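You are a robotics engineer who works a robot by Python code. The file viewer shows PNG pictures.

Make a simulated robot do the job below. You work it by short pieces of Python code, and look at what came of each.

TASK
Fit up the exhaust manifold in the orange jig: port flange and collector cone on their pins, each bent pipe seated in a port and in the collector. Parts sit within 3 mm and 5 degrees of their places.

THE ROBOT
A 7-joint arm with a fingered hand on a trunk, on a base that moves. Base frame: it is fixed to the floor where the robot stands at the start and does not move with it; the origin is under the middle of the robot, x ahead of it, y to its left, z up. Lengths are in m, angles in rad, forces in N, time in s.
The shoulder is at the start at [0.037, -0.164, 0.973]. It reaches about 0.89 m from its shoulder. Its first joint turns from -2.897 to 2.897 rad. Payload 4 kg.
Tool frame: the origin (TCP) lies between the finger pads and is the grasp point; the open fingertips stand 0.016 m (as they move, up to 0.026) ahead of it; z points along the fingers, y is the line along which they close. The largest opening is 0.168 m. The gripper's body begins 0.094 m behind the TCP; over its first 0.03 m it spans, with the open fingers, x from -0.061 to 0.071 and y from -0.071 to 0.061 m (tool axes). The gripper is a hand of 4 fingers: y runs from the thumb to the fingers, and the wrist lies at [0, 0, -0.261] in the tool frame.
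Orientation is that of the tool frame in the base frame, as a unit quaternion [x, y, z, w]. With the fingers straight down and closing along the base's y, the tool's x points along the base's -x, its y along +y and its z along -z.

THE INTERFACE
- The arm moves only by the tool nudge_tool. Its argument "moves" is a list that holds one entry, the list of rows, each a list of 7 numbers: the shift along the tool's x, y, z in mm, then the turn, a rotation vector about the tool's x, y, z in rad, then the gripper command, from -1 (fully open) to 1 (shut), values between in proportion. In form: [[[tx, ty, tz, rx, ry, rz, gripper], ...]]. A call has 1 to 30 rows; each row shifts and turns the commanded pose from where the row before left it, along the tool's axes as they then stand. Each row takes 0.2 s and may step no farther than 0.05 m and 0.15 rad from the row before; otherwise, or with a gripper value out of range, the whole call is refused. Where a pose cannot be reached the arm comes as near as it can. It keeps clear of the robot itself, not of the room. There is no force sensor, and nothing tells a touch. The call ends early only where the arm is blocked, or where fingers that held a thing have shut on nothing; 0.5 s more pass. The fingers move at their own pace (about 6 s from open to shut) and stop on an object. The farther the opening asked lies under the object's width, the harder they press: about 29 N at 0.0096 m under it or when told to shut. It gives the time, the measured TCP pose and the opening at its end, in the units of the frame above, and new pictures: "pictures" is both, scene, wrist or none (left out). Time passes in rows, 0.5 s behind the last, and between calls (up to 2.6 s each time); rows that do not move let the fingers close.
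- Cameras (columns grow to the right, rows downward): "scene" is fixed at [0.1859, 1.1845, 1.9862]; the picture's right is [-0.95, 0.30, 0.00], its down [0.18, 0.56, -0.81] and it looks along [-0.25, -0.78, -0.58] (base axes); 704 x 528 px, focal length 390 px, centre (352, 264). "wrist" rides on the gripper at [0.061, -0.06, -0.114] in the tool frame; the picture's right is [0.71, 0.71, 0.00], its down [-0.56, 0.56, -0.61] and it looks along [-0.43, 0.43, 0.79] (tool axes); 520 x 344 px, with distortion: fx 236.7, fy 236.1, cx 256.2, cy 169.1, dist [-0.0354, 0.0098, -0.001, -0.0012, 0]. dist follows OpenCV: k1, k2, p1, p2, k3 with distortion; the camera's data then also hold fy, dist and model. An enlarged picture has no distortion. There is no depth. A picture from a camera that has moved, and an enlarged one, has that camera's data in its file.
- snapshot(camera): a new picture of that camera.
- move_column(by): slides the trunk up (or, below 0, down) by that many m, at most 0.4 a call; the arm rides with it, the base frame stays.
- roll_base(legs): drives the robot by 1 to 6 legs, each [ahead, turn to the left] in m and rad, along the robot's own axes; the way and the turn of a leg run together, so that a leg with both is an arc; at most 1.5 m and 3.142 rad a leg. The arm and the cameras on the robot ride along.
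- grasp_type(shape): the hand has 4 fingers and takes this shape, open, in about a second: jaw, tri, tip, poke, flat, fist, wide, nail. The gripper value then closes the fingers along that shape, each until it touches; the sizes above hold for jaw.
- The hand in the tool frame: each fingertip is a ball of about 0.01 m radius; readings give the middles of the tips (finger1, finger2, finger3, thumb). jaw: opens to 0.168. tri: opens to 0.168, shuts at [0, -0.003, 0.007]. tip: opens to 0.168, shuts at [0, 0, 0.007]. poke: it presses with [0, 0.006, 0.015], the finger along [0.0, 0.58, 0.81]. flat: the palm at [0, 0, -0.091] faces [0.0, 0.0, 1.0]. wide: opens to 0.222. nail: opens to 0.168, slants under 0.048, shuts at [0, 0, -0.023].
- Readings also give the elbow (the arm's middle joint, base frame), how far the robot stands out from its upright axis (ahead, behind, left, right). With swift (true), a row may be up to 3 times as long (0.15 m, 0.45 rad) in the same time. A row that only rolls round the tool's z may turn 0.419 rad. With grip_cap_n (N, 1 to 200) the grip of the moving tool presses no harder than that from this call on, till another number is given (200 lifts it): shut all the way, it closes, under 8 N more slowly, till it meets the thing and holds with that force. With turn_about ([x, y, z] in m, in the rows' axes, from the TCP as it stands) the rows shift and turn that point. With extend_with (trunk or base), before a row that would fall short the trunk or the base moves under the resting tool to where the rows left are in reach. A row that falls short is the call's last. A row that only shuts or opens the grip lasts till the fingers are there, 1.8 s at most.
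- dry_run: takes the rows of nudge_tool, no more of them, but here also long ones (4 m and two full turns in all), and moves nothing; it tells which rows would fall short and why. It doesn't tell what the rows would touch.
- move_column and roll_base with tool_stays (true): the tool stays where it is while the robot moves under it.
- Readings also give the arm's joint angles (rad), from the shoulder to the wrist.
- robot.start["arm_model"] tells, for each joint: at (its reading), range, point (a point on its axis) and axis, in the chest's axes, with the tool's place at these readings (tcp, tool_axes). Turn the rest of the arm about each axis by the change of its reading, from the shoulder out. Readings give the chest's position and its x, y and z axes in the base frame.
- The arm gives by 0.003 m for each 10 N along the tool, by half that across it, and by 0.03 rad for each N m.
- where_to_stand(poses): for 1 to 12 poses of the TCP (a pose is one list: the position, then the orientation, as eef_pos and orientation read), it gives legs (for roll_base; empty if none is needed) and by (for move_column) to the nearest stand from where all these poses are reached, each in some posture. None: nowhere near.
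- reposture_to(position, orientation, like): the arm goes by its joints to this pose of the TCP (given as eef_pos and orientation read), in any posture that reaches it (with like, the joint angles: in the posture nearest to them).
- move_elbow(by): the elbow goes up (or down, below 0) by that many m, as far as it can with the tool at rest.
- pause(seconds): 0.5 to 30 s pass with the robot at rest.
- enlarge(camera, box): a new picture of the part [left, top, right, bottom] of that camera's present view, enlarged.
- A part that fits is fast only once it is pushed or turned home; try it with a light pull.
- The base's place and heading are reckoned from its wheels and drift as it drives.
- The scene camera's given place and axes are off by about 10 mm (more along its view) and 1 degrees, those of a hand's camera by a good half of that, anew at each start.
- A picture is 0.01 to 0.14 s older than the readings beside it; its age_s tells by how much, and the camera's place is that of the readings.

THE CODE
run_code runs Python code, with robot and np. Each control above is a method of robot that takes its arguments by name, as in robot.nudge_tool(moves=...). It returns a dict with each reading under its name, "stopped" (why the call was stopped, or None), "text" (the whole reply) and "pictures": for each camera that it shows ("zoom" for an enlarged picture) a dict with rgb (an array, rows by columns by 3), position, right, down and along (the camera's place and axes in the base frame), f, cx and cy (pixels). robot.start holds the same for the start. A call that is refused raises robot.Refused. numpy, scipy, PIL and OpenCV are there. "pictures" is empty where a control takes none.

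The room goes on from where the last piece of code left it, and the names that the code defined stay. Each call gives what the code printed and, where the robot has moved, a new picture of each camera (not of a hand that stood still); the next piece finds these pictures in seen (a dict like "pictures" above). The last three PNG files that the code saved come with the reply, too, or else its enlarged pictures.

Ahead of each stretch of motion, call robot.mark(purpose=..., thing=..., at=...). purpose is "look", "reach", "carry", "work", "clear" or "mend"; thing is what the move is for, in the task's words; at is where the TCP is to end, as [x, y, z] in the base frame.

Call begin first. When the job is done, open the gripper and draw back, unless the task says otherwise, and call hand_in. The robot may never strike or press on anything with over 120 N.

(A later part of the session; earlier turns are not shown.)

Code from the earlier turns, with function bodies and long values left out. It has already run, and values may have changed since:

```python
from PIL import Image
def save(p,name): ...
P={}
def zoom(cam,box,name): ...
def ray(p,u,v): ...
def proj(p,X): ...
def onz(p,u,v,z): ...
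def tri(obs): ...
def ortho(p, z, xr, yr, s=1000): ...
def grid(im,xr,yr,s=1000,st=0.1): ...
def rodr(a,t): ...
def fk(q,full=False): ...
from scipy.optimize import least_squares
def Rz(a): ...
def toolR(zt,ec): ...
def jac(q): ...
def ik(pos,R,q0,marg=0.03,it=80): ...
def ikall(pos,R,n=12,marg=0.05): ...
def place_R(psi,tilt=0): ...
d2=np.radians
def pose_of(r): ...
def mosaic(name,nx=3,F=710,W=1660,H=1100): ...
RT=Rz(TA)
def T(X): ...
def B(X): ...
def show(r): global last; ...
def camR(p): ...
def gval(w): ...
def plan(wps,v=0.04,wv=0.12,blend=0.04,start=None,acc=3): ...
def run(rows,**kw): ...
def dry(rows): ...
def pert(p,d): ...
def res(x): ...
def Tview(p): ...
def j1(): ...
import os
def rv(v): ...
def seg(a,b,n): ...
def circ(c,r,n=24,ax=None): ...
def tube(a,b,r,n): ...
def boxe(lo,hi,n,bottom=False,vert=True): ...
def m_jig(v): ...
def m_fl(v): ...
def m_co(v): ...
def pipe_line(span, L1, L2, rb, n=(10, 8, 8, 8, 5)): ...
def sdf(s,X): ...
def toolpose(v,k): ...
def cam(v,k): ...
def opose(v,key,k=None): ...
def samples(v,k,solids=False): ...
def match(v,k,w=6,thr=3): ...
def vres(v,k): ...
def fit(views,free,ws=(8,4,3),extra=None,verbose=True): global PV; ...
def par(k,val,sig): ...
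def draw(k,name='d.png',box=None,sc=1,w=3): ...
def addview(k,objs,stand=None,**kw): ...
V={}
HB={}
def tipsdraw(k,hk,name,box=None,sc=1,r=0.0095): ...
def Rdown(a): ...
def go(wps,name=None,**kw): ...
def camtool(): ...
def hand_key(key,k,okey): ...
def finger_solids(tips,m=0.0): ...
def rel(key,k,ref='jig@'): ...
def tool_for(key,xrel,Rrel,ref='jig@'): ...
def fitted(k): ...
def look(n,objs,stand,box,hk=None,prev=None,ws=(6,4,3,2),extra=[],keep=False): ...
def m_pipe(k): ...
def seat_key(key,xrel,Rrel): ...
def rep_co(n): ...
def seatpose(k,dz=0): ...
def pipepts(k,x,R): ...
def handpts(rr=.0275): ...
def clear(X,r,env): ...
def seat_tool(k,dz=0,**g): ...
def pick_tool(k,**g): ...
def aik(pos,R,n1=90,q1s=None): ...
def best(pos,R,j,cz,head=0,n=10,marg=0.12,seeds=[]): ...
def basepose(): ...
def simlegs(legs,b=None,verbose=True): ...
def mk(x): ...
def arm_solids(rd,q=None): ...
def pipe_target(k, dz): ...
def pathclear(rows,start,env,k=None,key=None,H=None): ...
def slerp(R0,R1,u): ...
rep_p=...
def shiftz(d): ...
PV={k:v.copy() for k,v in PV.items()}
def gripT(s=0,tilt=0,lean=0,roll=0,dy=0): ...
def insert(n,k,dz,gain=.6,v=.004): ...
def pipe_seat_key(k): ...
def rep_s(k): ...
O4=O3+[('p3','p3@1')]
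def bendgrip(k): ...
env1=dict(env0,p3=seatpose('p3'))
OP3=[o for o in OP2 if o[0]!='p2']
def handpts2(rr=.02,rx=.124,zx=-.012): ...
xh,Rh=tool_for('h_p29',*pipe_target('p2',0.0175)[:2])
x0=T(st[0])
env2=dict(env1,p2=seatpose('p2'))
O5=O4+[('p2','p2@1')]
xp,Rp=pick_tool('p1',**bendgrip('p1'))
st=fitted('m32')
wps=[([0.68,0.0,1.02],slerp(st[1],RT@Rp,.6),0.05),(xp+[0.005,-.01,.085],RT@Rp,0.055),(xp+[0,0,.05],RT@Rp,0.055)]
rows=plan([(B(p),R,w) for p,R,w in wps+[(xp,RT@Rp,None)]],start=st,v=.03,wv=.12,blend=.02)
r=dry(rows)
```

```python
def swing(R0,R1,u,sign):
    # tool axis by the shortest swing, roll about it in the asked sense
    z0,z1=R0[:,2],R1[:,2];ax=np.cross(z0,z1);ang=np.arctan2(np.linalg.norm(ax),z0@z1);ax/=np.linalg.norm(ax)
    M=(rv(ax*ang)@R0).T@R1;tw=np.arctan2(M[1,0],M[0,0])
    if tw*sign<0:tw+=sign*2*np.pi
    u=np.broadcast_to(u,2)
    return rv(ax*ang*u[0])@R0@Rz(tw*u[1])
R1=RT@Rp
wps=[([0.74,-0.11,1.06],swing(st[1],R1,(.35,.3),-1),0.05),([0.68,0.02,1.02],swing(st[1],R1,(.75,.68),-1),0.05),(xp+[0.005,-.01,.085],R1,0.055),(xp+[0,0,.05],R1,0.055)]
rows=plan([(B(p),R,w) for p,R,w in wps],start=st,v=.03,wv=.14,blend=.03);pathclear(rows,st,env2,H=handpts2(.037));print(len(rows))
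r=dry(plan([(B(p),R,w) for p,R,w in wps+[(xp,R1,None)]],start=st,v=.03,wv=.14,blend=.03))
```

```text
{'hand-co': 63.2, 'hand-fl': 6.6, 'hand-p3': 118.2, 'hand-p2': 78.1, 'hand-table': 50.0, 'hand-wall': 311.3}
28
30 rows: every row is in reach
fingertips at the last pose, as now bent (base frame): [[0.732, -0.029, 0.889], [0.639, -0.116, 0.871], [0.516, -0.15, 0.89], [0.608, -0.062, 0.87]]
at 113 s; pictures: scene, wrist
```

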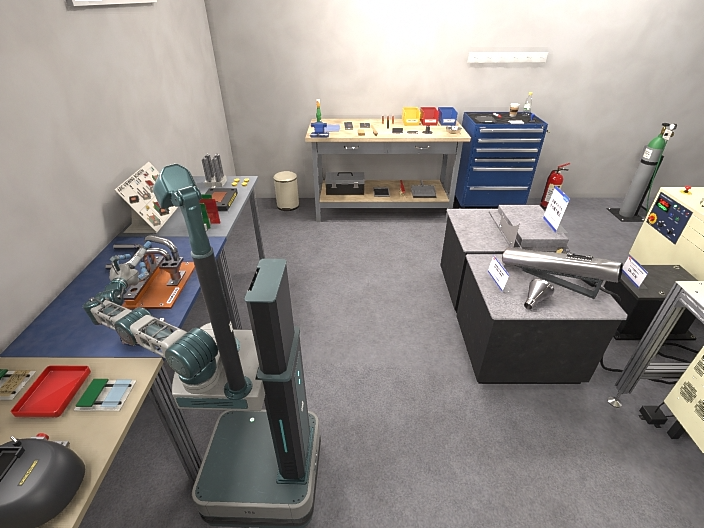

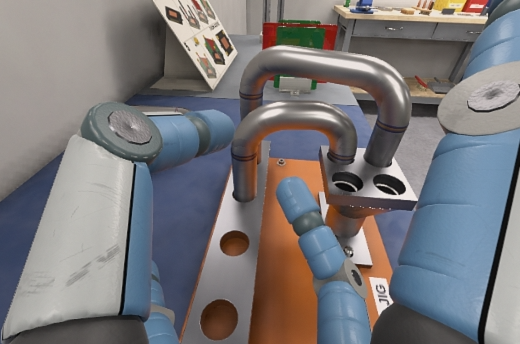

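```python
wps[0]=([0.735,-0.10,1.085],)+wps[0][1:];wps[1]=([0.68,0.02,1.035],)+wps[1][1:]
rows=plan([(B(p),R,w) for p,R,w in wps],start=st,v=.03,wv=.14,blend=.03);pathclear(rows,st,env2,H=handpts2(.037))
robot.mark(purpose='reach',thing='bent pipe',at=B(xp).tolist())
r=go(wps,start=st,v=.03,wv=.14,blend=.03)
look(33,O5+OP3,'B',[95,280,200,359],extra=['p1@0'],ws=(8,5,3,2))
xp,Rp=pick_tool('p1',**bendgrip('p1'));print(xp,toolpose(PV,'m33')[0]);draw('m33','d1.png',[450,280,1350,1100])
```

```text
{'hand-co': 64.1, 'hand-fl': 14.3, 'hand-p3': 118.2, 'hand-p2': 78.5, 'hand-table': 50.0, 'hand-wall': 311.5}
28 rows
stopped None t 120.3 T [0.6219 0.1034 0.9257] w 0.0543 q [-1.325, 2.079, 0.332, 1.876, -0.002, 0.935, -0.028] base [0.3031, 0.1165, -0.335] chest [0.3032, 0.1211, 1.0925]
[[0.1239, 0.0008, -0.0123], [0.0, 0.0369, 0.007], [-0.1237, -0.0002, -0.0128], [0.0002, -0.0376, 0.0069]]
{'m33': (289, 0.37), 's33': (110, 0.47)}
n_m33 [-0.0003 -0.0004  0.0003 -0.0003  0.0003 -0.0008] sd*1000 [0.3 0.2 0.2 0.9 1.2 0.9]
p1@0 [0.6684 0.1192 3.1736] sd*1000 [0.4 0.2 3.4]
[0.624  0.1055 0.8765] [0.6251 0.1053 0.9256]
at 120 s; pictures: scene, wrist, d1.png
```

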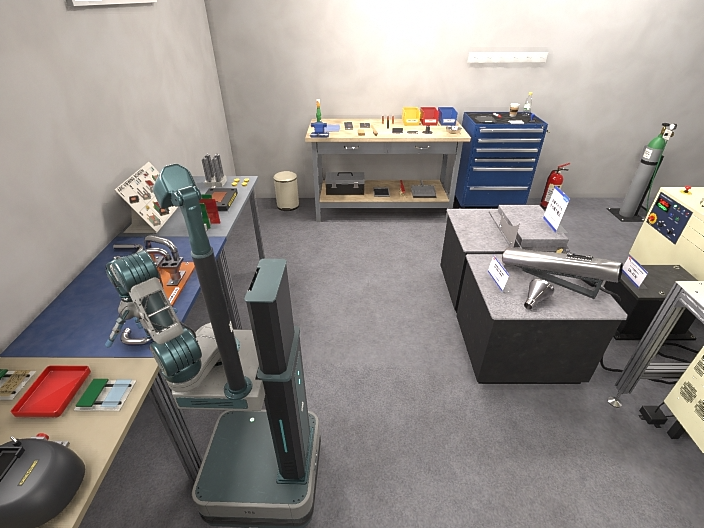

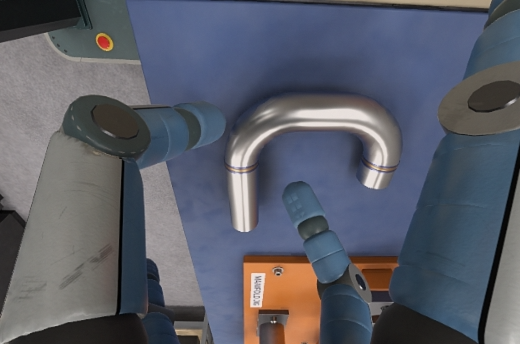

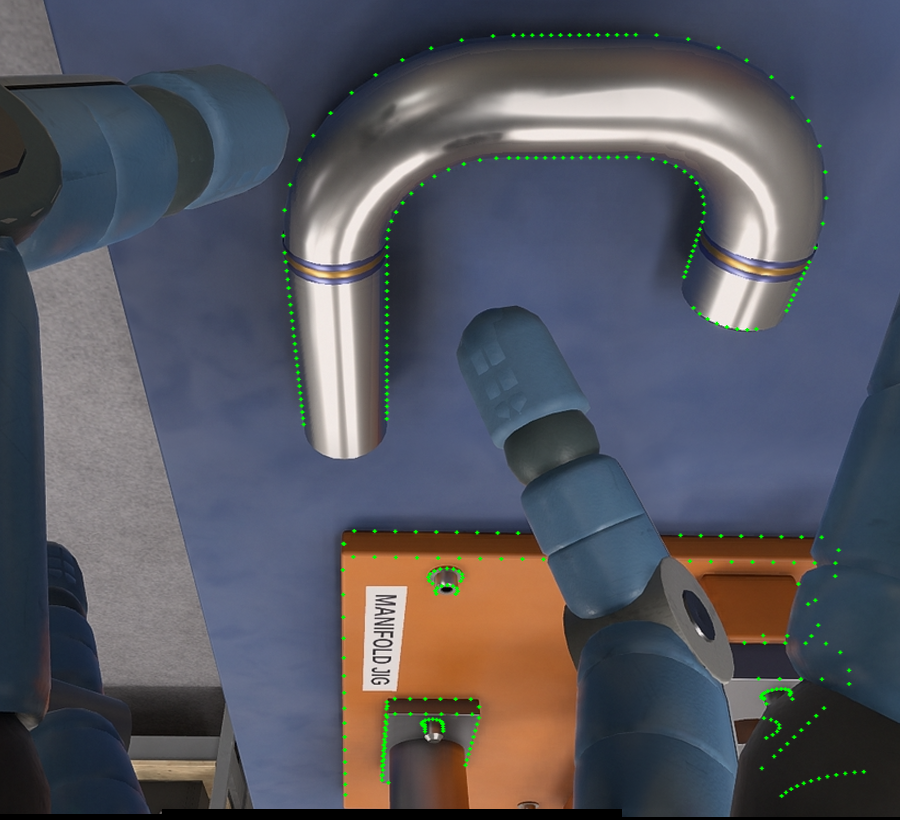

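```python
g=bendgrip('p1');g['s']-=.0021;g['dy']-=.0019
xp,Rp=pick_tool('p1',**g)
r=go([([xp[0],xp[1],0.877],RT@Rp,0.05)],start=fitted('m33'),v=0.016)
r=run([[0,0,0,0,0,0,1.0]]);print(r['fingertips']);mosaic('m34');os.remove('m34.png')
addview('m34',O5+OP3,'B');hand_key('h_p34','m34','p1@0');OP4=[('p4','p4@0')];V['m34']['objs']=O5+OP4+[('p1','h_p34')]
fit(['m34'],['n_m34','h_p34'],ws=(8,5,3,2))
if 0.02<r['width']<0.03:
    xs,Rs=tool_for('h_p34',*pipe_target('p1',0)[:2])
    robot.mark(purpose='carry',thing='bent pipe',at=B(xs).tolist())
    st=fitted('m34');x0=T(st[0])
    r=go([(x0+[0,0,.025],None,None),(x0+[.008,-.003,.075],None,None)],start=st,v=.018,blend=.015,acc=4)
    look(35,O5+OP4,'B',[95,280,200,359],('p1','h_p35'),'h_p34',ws=(12,8,5,3,2));draw('m35','d1.png',[600,380,1350,950])
```

```text
6 rows
stopped None t 122.0 T [0.6212 0.1056 0.8775] w 0.0508 q [-1.319, 2.07, 0.428, 1.927, -0.002, 0.789, -0.023] base [0.3031, 0.1165, -0.335] chest [0.3033, 0.121, 1.0925]
[[0.1239, 0.0008, -0.0123], [-0.0002, 0.0345, 0.0069], [-0.1237, -0.0002, -0.0128], [-0.0001, -0.0348, 0.0065]]
stopped None t 124.0 T [0.6212 0.1057 0.8773] w 0.0241 q [-1.321, 2.07, 0.428, 1.929, -0.002, 0.785, -0.023] base [0.3031, 0.1165, -0.335] chest [0.3033, 0.121, 1.0924]
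[[0.113, 0.0009, -0.0026], [0.0001, 0.0207, 0.0057], [-0.1118, 0.0009, -0.0043], [0.0001, -0.0189, 0.005]]
{'m34': (149, 0.29)}
n_m34 [ 0.0001 -0.0001  0.0002 -0.0007 -0.0001  0.0002] sd*1000 [0.3 0.4 0.3 1.3 1.4 1.3]
h_p34 [ 0.0376  0.023   0.0031 -0.0033 -0.0022  0.0013] sd*1000 [0.2 0.3 0.3 6.8 4.  3.5]
8 rows
stopped None t 125.9 T [0.6305 0.1022 0.9532] w 0.0246 q [-1.262, 2.012, 0.279, 1.847, 0.0, 1.021, -0.024] base [0.3031, 0.1165, -0.335] chest [0.3034, 0.121, 1.0925]
[[0.0977, 0.0001, 0.0054], [-0.0002, 0.0224, 0.0056], [-0.0982, 0.0002, 0.0054], [0.0001, -0.0189, 0.005]]
{'m35': (292, 0.39), 's35': (102, 0.48)}
n_m35 [-0.0002 -0.0002 -0.     -0.0001  0.0003 -0.0008] sd*1000 [0.3 0.3 0.3 0.7 1.1 0.8]
h_p35 [ 0.0382  0.0225  0.004  -0.0068 -0.0106  0.004 ] sd*1000 [0.3 0.3 0.4 9.1 6.8 4. ]
at 126 s; pictures: scene, wrist, d1.png
```

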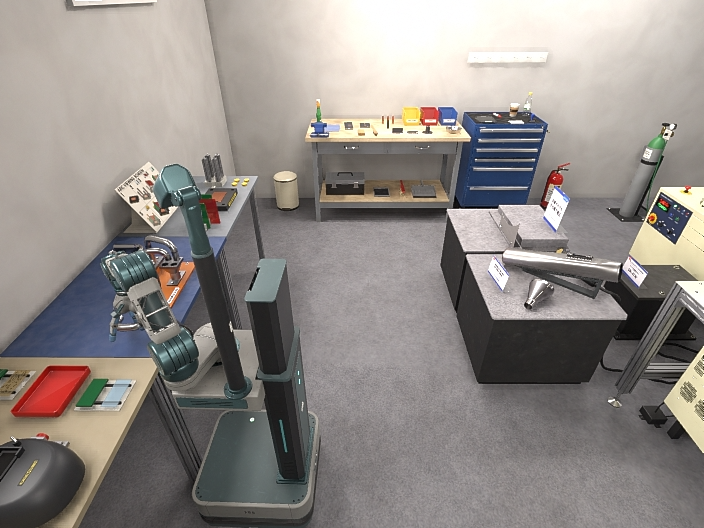

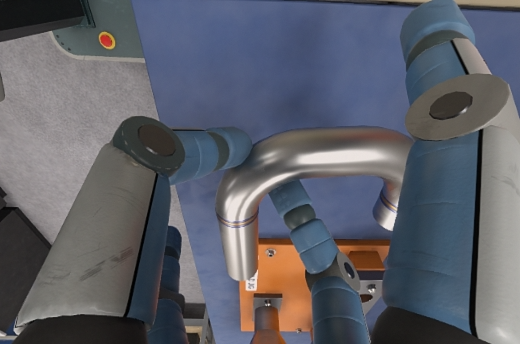

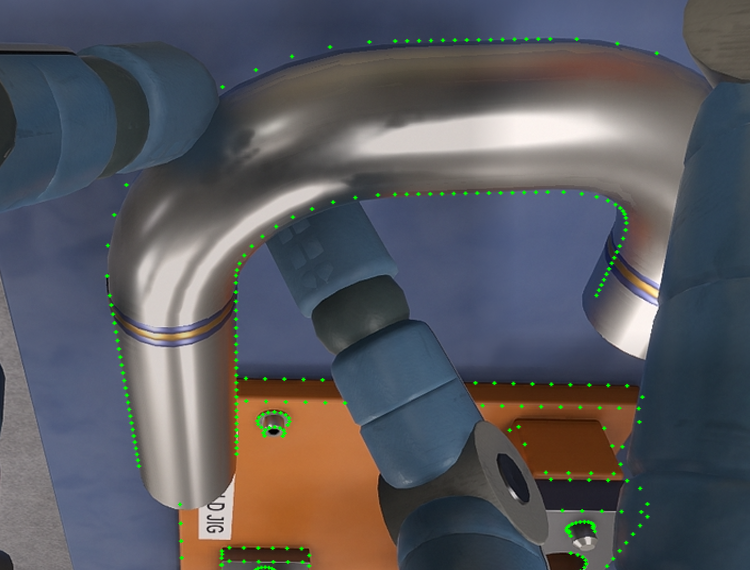

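```python
par('h_p35',[.0378,.023,.0055,-.01,-.07,0.002],[.002]*3+[.05]*3)
fit(['m35'],['h_p35'],ws=(10,8,5,3,2));draw('m35','d1.png',[600,380,1350,950])
HB['h_pm']=HB['h_p34'];PV['h_pm']=(PV['h_p34']+PV['h_p35'])/2
xh,Rh=tool_for('h_pm',*pipe_target('p1',0.034)[:2]);st=fitted('m35')
wps=[([0.68,0.03,1.06],swing(st[1],Rh,(.25,.35),1),None),([0.725,-0.08,1.085],swing(st[1],Rh,(.7,.75),1),None),(xh+[-.012,.06,.025],Rh,None),(xh+[-.004,.02,0],Rh,None)]
rows=plan([(B(p),R,w) for p,R,w in wps],start=st,v=.03,wv=.135,blend=.025);pathclear(rows,st,env2,'p1','h_pm',handpts2(.022,.1,.005));print(len(rows))
r=dry(plan([(B(p),R,w) for p,R,w in wps+[(xh-[0,0,.016],Rh,None),(xh-[0,0,.036],Rh,None)]],start=st,v=.04,wv=.145,blend=.02))
```

```text
{'m35': (325, 0.33)}
h_p35 [ 0.0377  0.0233  0.0052 -0.0224 -0.0607  0.0013] sd*1000 [0.2 0.2 0.3 6.3 3.3 3.4]
{'hand-co': 60.6, 'hand-fl': 45.5, 'hand-p3': 81.0, 'hand-p2': 55.5, 'hand-table': 80.3, 'hand-wall': 316.0, 'pipe-co': 6.6, 'pipe-fl': -0.7, 'pipe-p3': 42.0, 'pipe-p2': 32.8, 'pipe-table': 61.3, 'pipe-wall': 366.7}
28
27 rows: every row is in reach
fingertips at the last pose, as now bent (base frame): [[0.598, -0.459, 1.08], [0.652, -0.457, 0.995], [0.737, -0.451, 0.941], [0.68, -0.454, 1.023]]
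at 126 s; pictures: scene, wrist, d1.png
```

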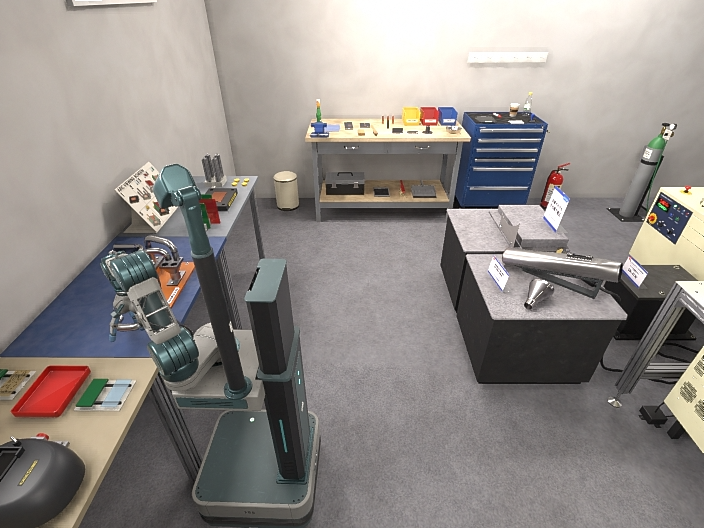

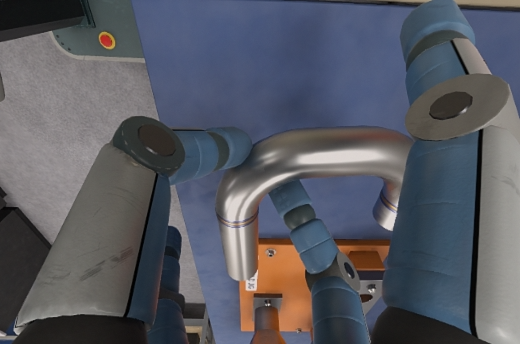

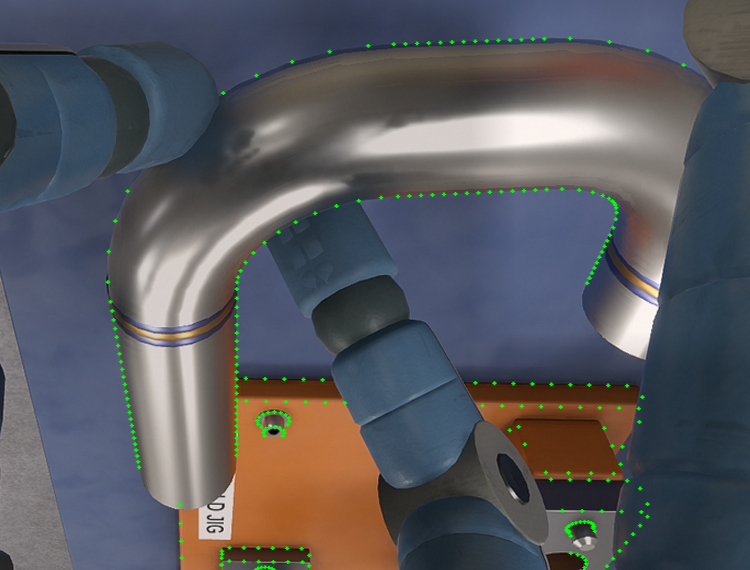

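```python
r=run(rows);print(r['fingertips'])
look(36,O5+OP4,'B',[110,228,198,294],('p1','h_p36'),'h_pm',ws=(14,10,8,5,3,2));rep_p(36,'p1');draw('m36','d1.png',[450,300,1350,1100]);draw('s36','d2.png',sc=1.3)
```

```text
stopped None t 132.0 T [ 0.767  -0.2082  1.049 ] w 0.0245 q [-1.127, 1.826, 0.874, 1.578, 0.688, -0.754, 2.873] base [0.3031, 0.1165, -0.335] chest [0.3036, 0.1202, 1.0911]
[[0.097, -0.0003, 0.005], [0.0002, 0.0206, 0.0065], [-0.0982, 0.0002, 0.0054], [0.0001, -0.0189, 0.005]]
{'m36': (440, 0.39), 's36': (601, 0.33)}
n_m36 [-0.0002 -0.0003 -0.0004  0.0003  0.0001  0.0003] sd*1000 [0.1 0.2 0.2 0.8 0.9 0.7]
h_p36 [ 0.0372  0.0236  0.0035 -0.021  -0.0228 -0.0124] sd*1000 [0.2 0.2 0.3 6.2 3.2 3.2]
short [-2.8961 20.6127 22.3928] long [-2.1946 18.9919 24.3187] rot [-0.0212  0.0052 -0.0154]
at 132 s; pictures: scene, wrist, d1.png, d2.png
```

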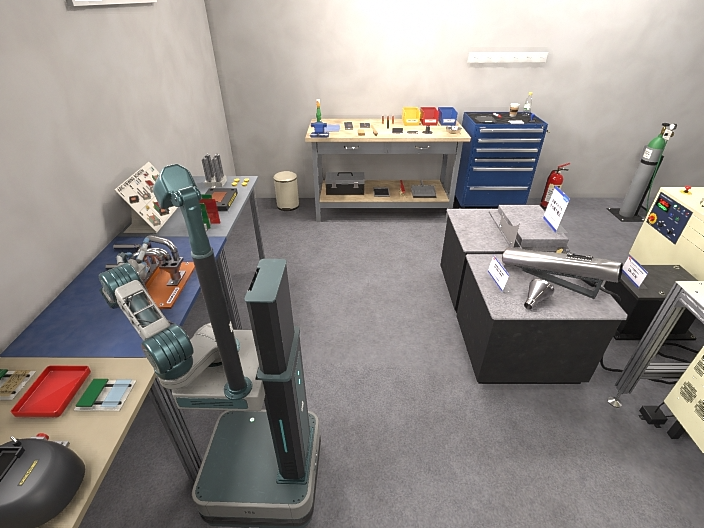

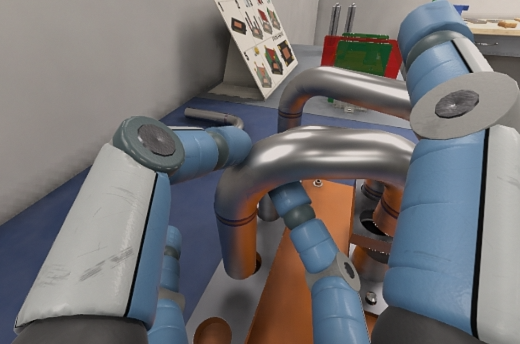

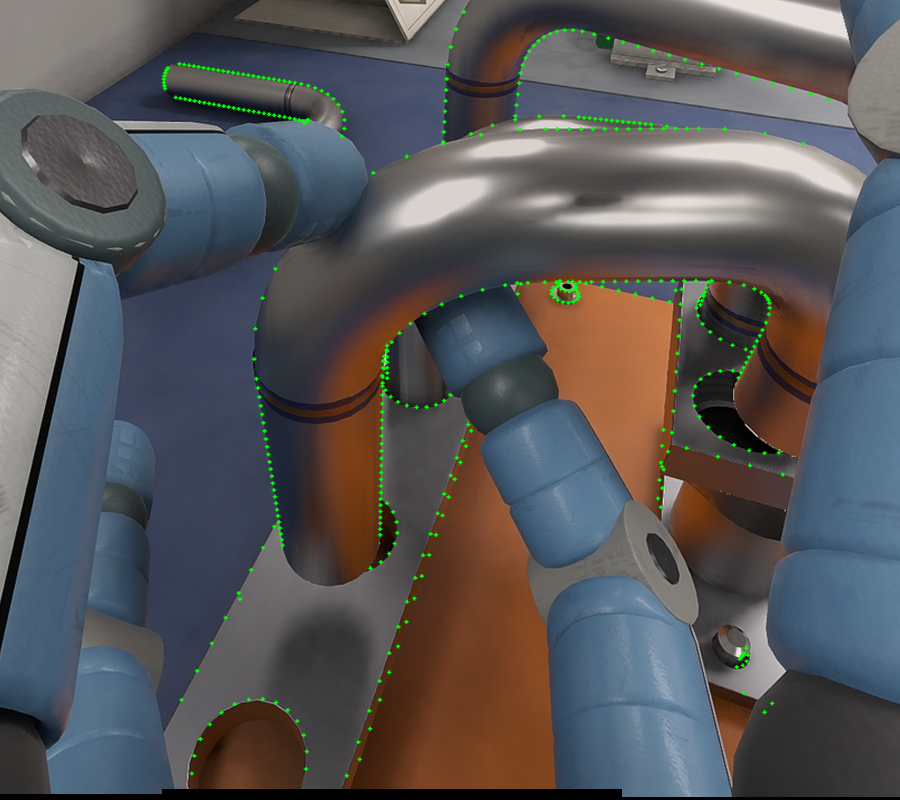

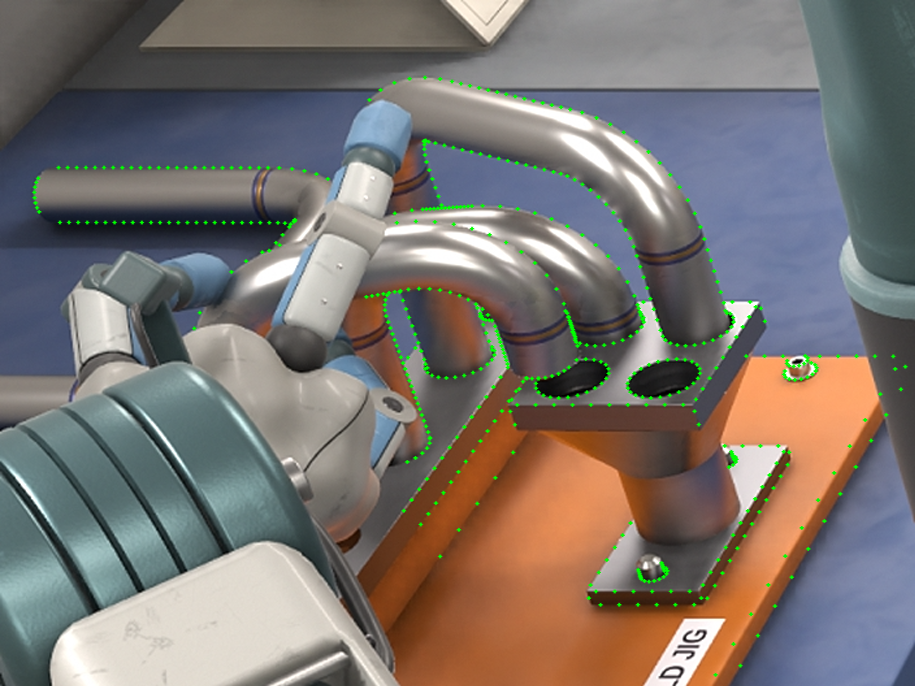

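```python
xh,Rh=tool_for('h_p36',*pipe_target('p1',0.017)[:2]);st=fitted('m36')
wps=[(xh+[0,.003,.006],Rh,None),(xh,Rh,None)]
rows=plan([(B(p),R,w) for p,R,w in wps+[(xh-[0,0,.018],Rh,None)]],start=st,v=.004,blend=.004);pathclear(rows,st,env2,'p1','h_p36',handpts2(.022,.098,.005));r=dry(rows)
if 'every row' in r['text']:
    r=go(wps,start=st,v=.009,blend=.004)
    look(37,O5+OP4,'B',[110,228,198,294],('p1','h_p37'),'h_p36');rep_p(37,'p1');draw('m37','d1.png',[650,380,1350,1000],1.2)
```

```text
{'hand-co': 33.9, 'hand-fl': 14.7, 'hand-p3': 50.2, 'hand-p2': 34.0, 'hand-table': 67.7, 'hand-wall': 314.7, 'pipe-co': -21.0, 'pipe-fl': -35.7, 'pipe-p3': 28.2, 'pipe-p2': 12.6, 'pipe-table': 26.3, 'pipe-wall': 362.7}
15 rows: every row is in reach
fingertips at the last pose, as now bent (base frame): [[0.6, -0.461, 1.078], [0.652, -0.457, 0.993], [0.735, -0.45, 0.938], [0.68, -0.455, 1.021]]
6 rows
stopped None t 133.6 T [ 0.7706 -0.2292  1.0241] w 0.0245 q [-1.052, 1.796, 0.927, 1.536, 0.62, -0.766, 2.808] base [0.3031, 0.1165, -0.335] chest [0.3037, 0.1199, 1.0911]
[[0.097, -0.0003, 0.005], [-0.0012, 0.02, 0.0052], [-0.0982, 0.0002, 0.0054], [-0.0003, -0.0188, 0.0064]]
{'m37': (407, 0.31), 's37': (564, 0.3)}
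n_m37 [ 0.0009 -0.0003  0.0003 -0.0004 -0.0006  0.001 ] sd*1000 [0.1 0.2 0.1 0.8 0.8 0.7]
h_p37 [ 0.0372  0.0228  0.0023  0.0015  0.0085 -0.0194] sd*1000 [0.3 0.2 0.3 7.8 3.7 3.9]
short [0.0903 3.9304 1.5827] long [0.4081 1.3905 2.0606] rot [ 0.0228  0.0327 -0.0032]
at 134 s; pictures: scene, wrist, d1.png
```

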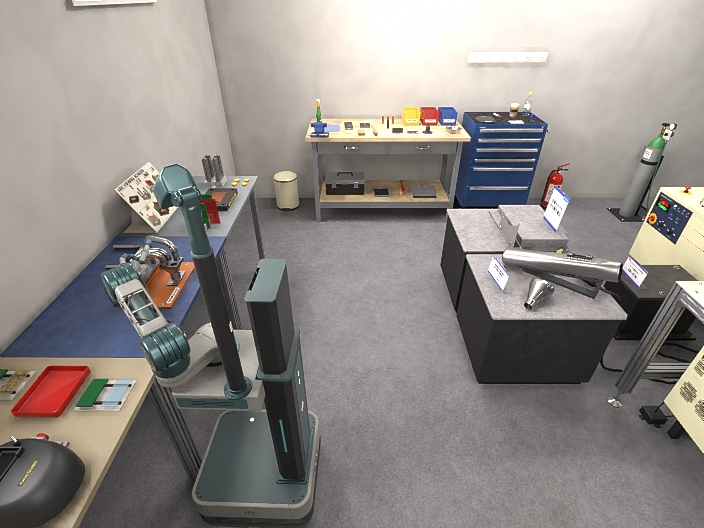

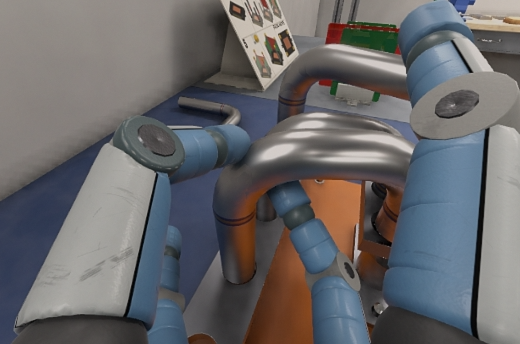

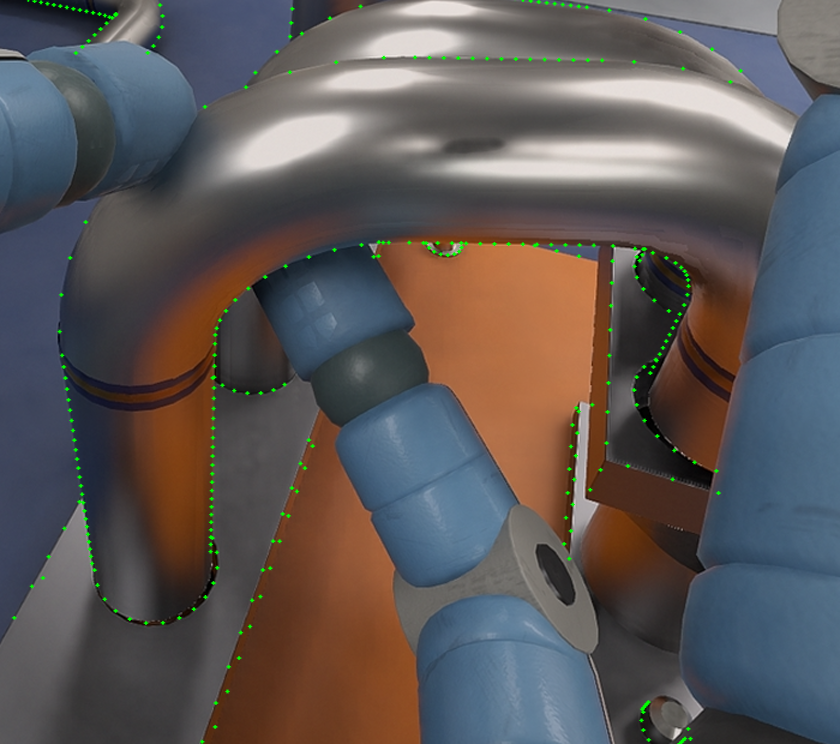

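```python
draw('s37','d2.png',[360,190,600,340],sc=4);zoom('wrist',[335,205,422,263],'z1')
Image.fromarray(np.clip(255*(P['z1']['rgb']/255.)**.55,0,255).astype(np.uint8)).resize((1040,694),Image.BICUBIC).save('z1.png')
fit(['m37','s37'],['n_m37','h_p37','p2@1','p3@1','co@1'],ws=(4,3,2));rep_s('p2');rep_s('p3');rep_p(37,'p1')
```

```text
{'m37': (405, 0.3), 's37': (563, 0.28)}
n_m37 [ 0.0008 -0.0002  0.0003 -0.0003 -0.0007  0.0008] sd*1000 [0.1 0.2 0.2 0.9 0.9 0.7]
h_p37 [ 0.0373  0.0228  0.0023 -0.0003  0.0075 -0.02  ] sd*1000 [0.3 0.2 0.3 8.9 4.2 4.2]
p2@1 [ 0.7347 -0.3005  1.0193  0.0039  0.0064 -0.0036] sd*1000 [ 0.8  1.   0.5 18.5 14.8  8.1]
p3@1 [ 0.7151 -0.3343  1.0567  0.      0.0017 -0.0013] sd*1000 [0.4 0.6 0.3 5.2 4.6 3. ]
co@1 [ 0.6618 -0.2873  0.8717 -0.0037 -0.0002  0.0001] sd*1000 [0.2 0.4 0.2 3.4 2.  3.3]
p2 short [ -0.1278  -0.0038 -14.3483] long [ -1.4883  -0.0914 -14.72  ] rot deg [0.2711 0.0954 0.3326]
p3 short [  0.7566   0.4638 -13.9923] long [ -0.8258   1.0065 -14.1187] rot deg [-0.0342  0.0097  0.0939]
short [0.1658 3.7475 1.7015] long [0.4472 1.4021 2.1309] rot [ 0.021   0.0301 -0.0039]
at 134 s; pictures: d2.png, z1.png
```

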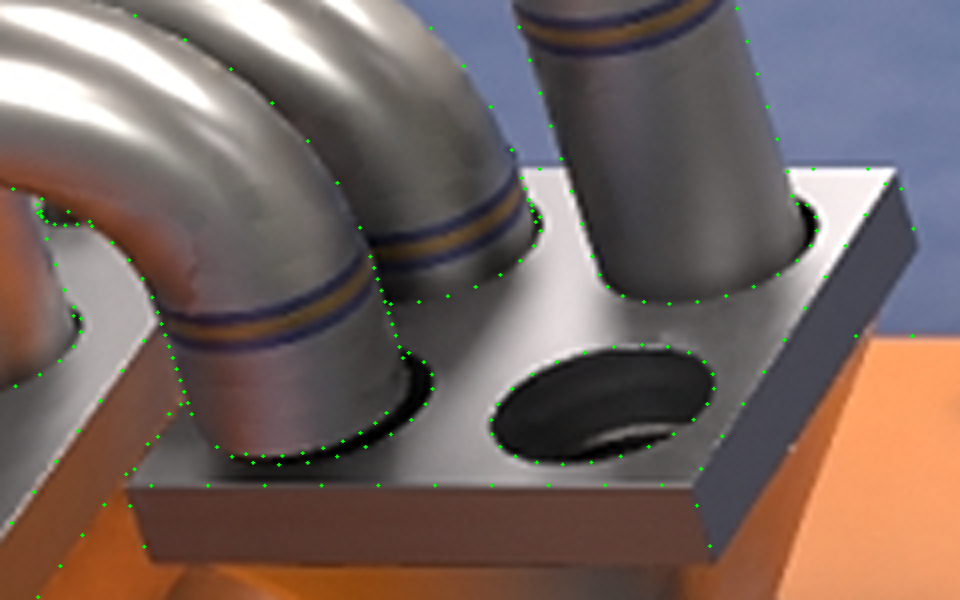

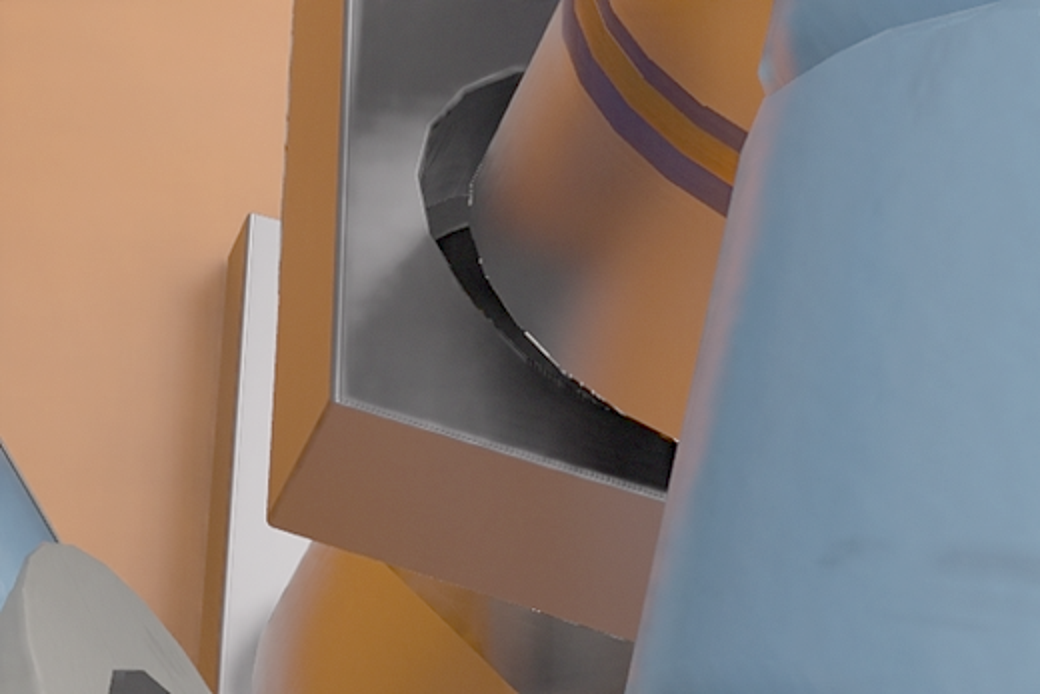

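```python
xh,Rh=tool_for('h_p37',*pipe_target('p1',0.0163)[:2]);st=fitted('m37');x0=T(st[0])
r=go([(x0+.85*(xh-x0),slerp(st[1],Rh,.85),None)],start=st,v=.003,wv=.015)
look(38,O5+OP4,'B',[110,228,198,294],('p1','h_p38'),'h_p37',ws=(10,6,4,3,2));rep_p(38,'p1');draw('m38','d1.png',[650,380,1350,1000],1.2)
```

```text
5 rows
stopped None t 134.7 T [ 0.771  -0.2299  1.025 ] w 0.0245 q [-1.052, 1.815, 0.923, 1.552, 0.586, -0.805, 2.791] base [0.3031, 0.1165, -0.335] chest [0.3036, 0.12, 1.0911]
[[0.097, -0.0003, 0.005], [-0.0008, 0.0206, 0.006], [-0.0982, 0.0002, 0.0054], [-0.0003, -0.0188, 0.0064]]
{'m38': (419, 0.31), 's38': (559, 0.28)}
n_m38 [ 0.0001 -0.0001  0.0004 -0.0006 -0.0007  0.0004] sd*1000 [0.1 0.2 0.1 0.8 0.8 0.7]
h_p38 [ 0.0373  0.0226  0.002   0.0118  0.0183 -0.0164] sd*1000 [0.2 0.2 0.3 7.3 3.4 3.3]
short [-0.7846  2.4854  2.0276] long [-1.0537  1.0306  2.078 ] rot [ 0.0209  0.0211 -0.0005]
at 135 s; pictures: scene, wrist, d1.png
```

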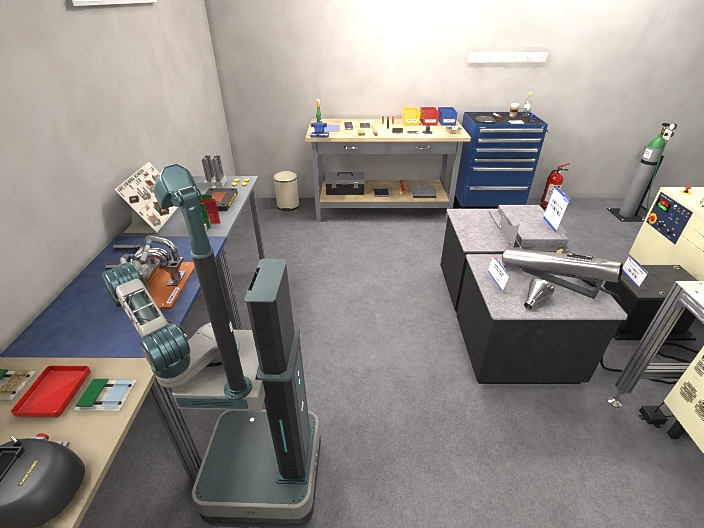

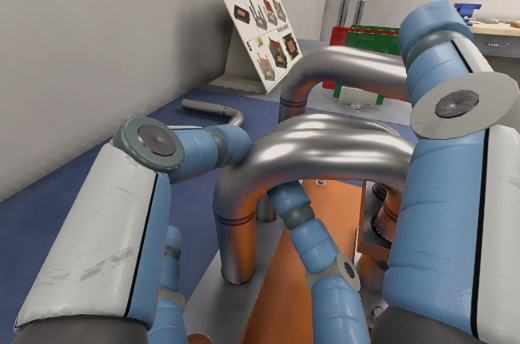

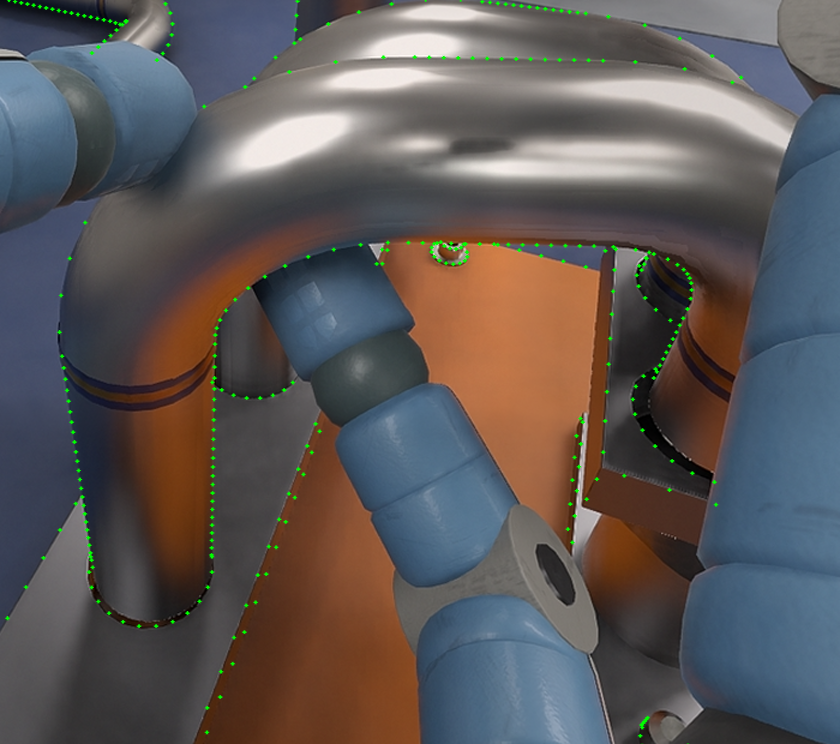

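```python
xh,Rh=tool_for('h_p38',*pipe_target('p1',0.0158)[:2]);st=fitted('m38');x0=T(st[0]);xh[0]-=.0003
r=go([(xh,Rh,None),(xh-[0,0,.005],Rh,None)],start=st,v=.002,wv=.015,blend=.0005)
look(39,O5+OP4,'B',[110,228,198,294],('p1','h_p39'),'h_p38',ws=(10,6,4,3,2));rep_p(39,'p1');draw('m39','d1.png',[650,380,1350,1000],1.2)
```

```text
7 rows
stopped None t 136.2 T [ 0.7701 -0.2274  1.0207] w 0.0245 q [-1.052, 1.831, 0.942, 1.56, 0.562, -0.864, 2.779] base [0.3031, 0.1165, -0.335] chest [0.3037, 0.1199, 1.0911]
[[0.097, -0.0003, 0.005], [-0.0008, 0.0206, 0.006], [-0.0982, 0.0002, 0.0054], [-0.0003, -0.0188, 0.0064]]
{'m39': (400, 0.39), 's39': (542, 0.3)}
n_m39 [ 0.     -0.0003 -0.0002  0.0004 -0.0001 -0.0004] sd*1000 [0.1 0.2 0.1 0.8 0.9 0.8]
h_p39 [ 0.0374  0.0227  0.0019  0.0076  0.0165 -0.019 ] sd*1000 [0.2 0.2 0.3 7.5 3.7 3.7]
short [ 0.9122  1.0981 -2.2503] long [ 0.073   1.2118 -2.0658] rot [-0.0045 -0.0059 -0.0015]
at 136 s; pictures: scene, wrist, d1.png
```

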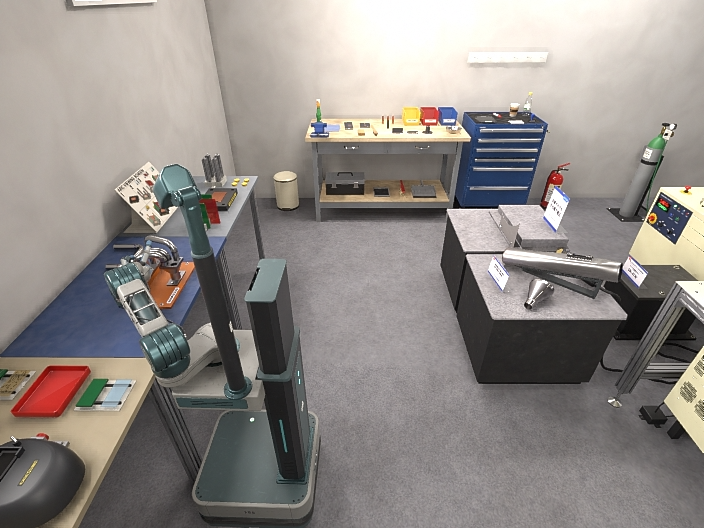

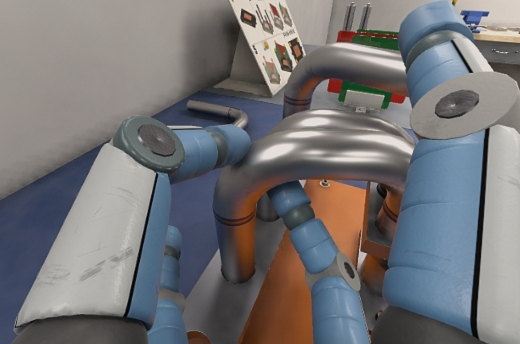

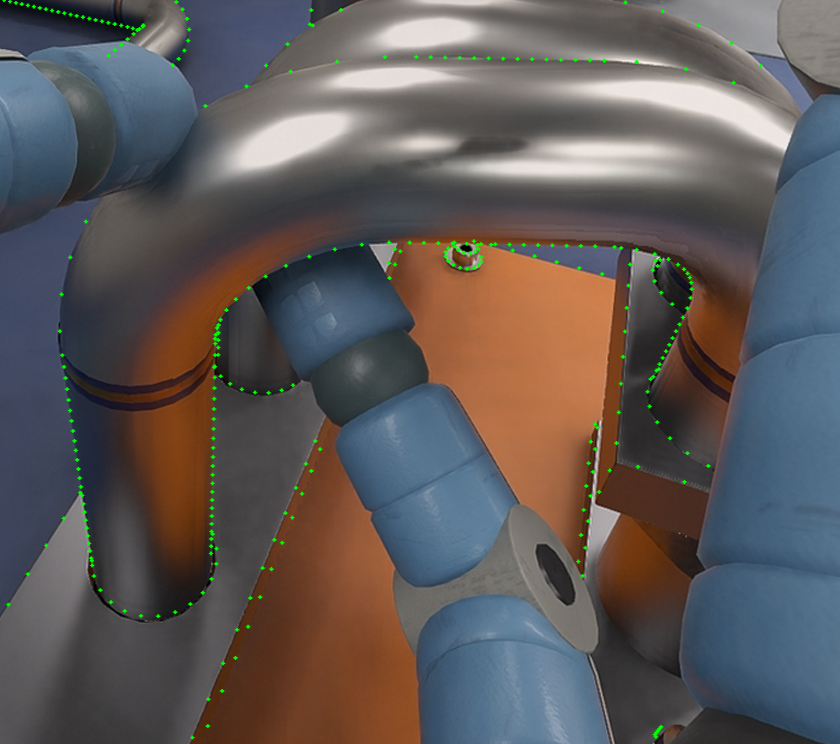

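```python
r=insert(39,'p1',-0.0002,gain=.7)
look(40,O5+OP4,'B',[110,228,198,294],('p1','h_p40'),'h_p39',ws=(10,6,4,3,2));rep_p(40,'p1');draw('m40','d1.png',[650,380,1350,1000],1.0)
```

```text
6 rows
stopped None t 137.5 T [ 0.7705 -0.2292  1.0085] w 0.0245 q [-1.045, 1.824, 0.979, 1.543, 0.574, -0.883, 2.796] base [0.3031, 0.1165, -0.335] chest [0.3036, 0.1201, 1.0911]
[[0.097, -0.0003, 0.005], [-0.0008, 0.0206, 0.006], [-0.0982, 0.0002, 0.0054], [-0.0003, -0.0188, 0.0064]]
{'m40': (373, 0.34), 's40': (535, 0.28)}
n_m40 [ 0.0005 -0.0001  0.0002  0.0005  0.0002  0.0007] sd*1000 [0.1 0.2 0.1 0.8 0.8 0.7]
h_p40 [ 0.0376  0.0225  0.0019  0.0109  0.0142 -0.0185] sd*1000 [0.3 0.3 0.3 8.5 3.7 4. ]
short [  1.1853  -0.976  -13.6054] long [  0.1552  -0.6063 -13.5789] rot [-0.0033 -0.0081 -0.0001]
at 138 s; pictures: scene, wrist, d1.png
```

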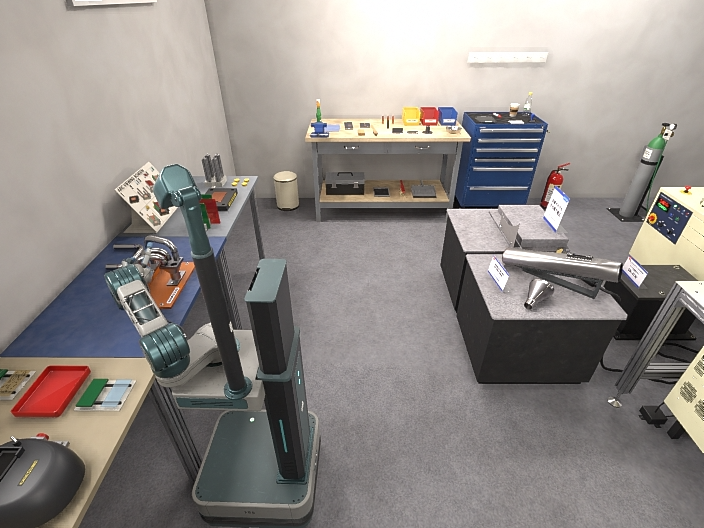

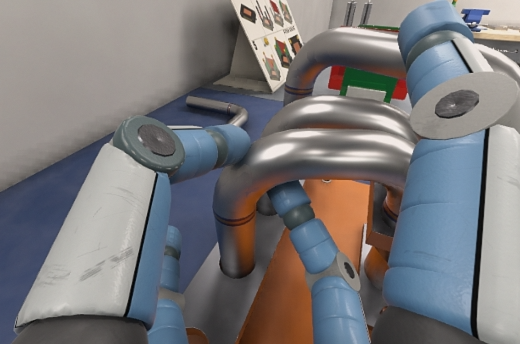

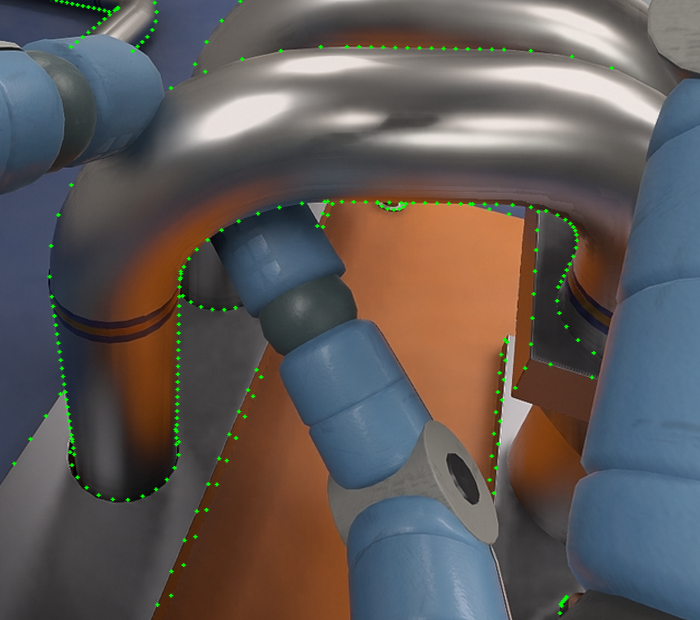

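```python
st=fitted('m40');x0=T(st[0]);zt=(RT.T@st[1])[:,2];env3=dict(env2,p1=seatpose('p1'))
wps=[(x0-.028*zt+[0.001,0,.002],None,None),(x0-.085*zt+[.012,0,.045],None,None)]
rows=plan([(B(p),R,w) for p,R,w in wps],start=st,v=.004,blend=.008);pathclear(rows,st,env3,H=handpts2(.033,.124,-.012));r=dry(rows)
if 'every row' in r['text']:
    robot.mark(purpose='clear',thing='bent pipe',at=B(wps[-1][0]).tolist())
    dd=st[1].T@[0,0,-0.7]
    r=run([[*map(float,dd),0,0,0,1.0],[0,0,0,0,0,0,gval(0.046)]]);print(r['fingertips'])
    r=go(wps,start=st,v=.02,blend=.008)
    pipe_seat_key('p1');O6=O5+[('p1','p1@1')]
    look(41,O6+OP4,'B',[110,228,198,294],extra=['p3@1','p2@1','p1@1']);rep_s('p3');rep_s('p2');rep_s('p1');draw('m41','d1.png',[450,200,1360,1100])
    b0=basepose();h=d2(-70)
    def mk(x):return [[-x[0]*(b0[2]-h),h-b0[2]],[x[1],0]]
    o=least_squares(lambda x:simlegs(mk(x),verbose=False)[:2]-[.283,-.215],[.14,.5]);legs=mk(o.x);print(legs);simlegs(legs)
```

```text
{'hand-co': 27.0, 'hand-fl': 2.7, 'hand-p3': 59.2, 'hand-p2': 36.2, 'hand-p1': 7.1, 'hand-table': 48.7, 'hand-wall': 305.8}
26 rows: every row is in reach
fingertips at the last pose, as now bent (base frame): [[0.602, -0.381, 1.122], [0.655, -0.378, 1.039], [0.737, -0.369, 0.982], [0.683, -0.375, 1.066]]
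stopped None t 139.2 T [ 0.7714 -0.231   1.0065] w 0.0468 q [-1.044, 1.822, 0.984, 1.541, 0.576, -0.885, 2.796] base [0.3031, 0.1165, -0.335] chest [0.3036, 0.1202, 1.0911]
[[0.1236, -0.0002, -0.0119], [-0.0008, 0.0326, 0.0068], [-0.1238, 0.0001, -0.0121], [0.0, -0.0329, 0.0059]]
7 rows
stopped None t 141.2 T [ 0.7497 -0.152   1.0493] w 0.0467 q [-1.299, 1.904, 0.812, 1.744, 0.82, -0.815, 2.99] base [0.3031, 0.1165, -0.335] chest [0.3036, 0.1201, 1.0911]
[[0.1242, 0.0004, -0.0117], [-0.0008, 0.0326, 0.0068], [-0.1236, -0.0001, -0.0134], [0.0, -0.0329, 0.0059]]
{'m41': (677, 0.28), 's41': (574, 0.25)}
n_m41 [-0.     -0.0003  0.0005 -0.0013 -0.0004  0.0008] sd*1000 [0.2 0.1 0.2 0.8 0.8 0.6]
p3@1 [ 0.7152 -0.3345  1.0565 -0.0004  0.0007 -0.0023] sd*1000 [0.3 0.3 0.2 5.5 4.  2.8]
p2@1 [ 0.7348 -0.3008  1.0193  0.0046  0.0045 -0.0023] sd*1000 [ 0.6  0.9  0.4 17.4 10.4 11. ]
p1@1 [ 0.7353 -0.2461  1.0193  0.0026  0.0002  0.0072] sd*1000 [ 0.3  0.5  0.3 13.1  7.3  6.3]
p3 short [  0.956    0.2868 -14.2198] long [ -0.6224   0.6614 -14.1694] rot deg [-0.0356  0.0666  0.0285]
p2 short [  0.0338  -0.3852 -14.5473] long [ -1.2371  -0.3107 -14.7123] rot deg [0.2929 0.0261 0.221 ]
p1 short [  0.8387  -1.0945 -14.4105] long [ -0.2406  -0.5077 -14.3043] rot deg [ 0.1393 -0.4103 -0.0474]
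[[np.float64(-0.21842658914911697), np.float64(-1.1921630954950382)], [np.float64(0.572239196170052), 0]]
[0.0873 0.3227] -69.99999999999991 leg clr 0.17 min 0.061 plat 0.111
[ 0.283 -0.215] -69.99999999999991 leg clr 0.125 min 0.061 plat 0.051
at 141 s; pictures: scene, wrist, d1.png
```

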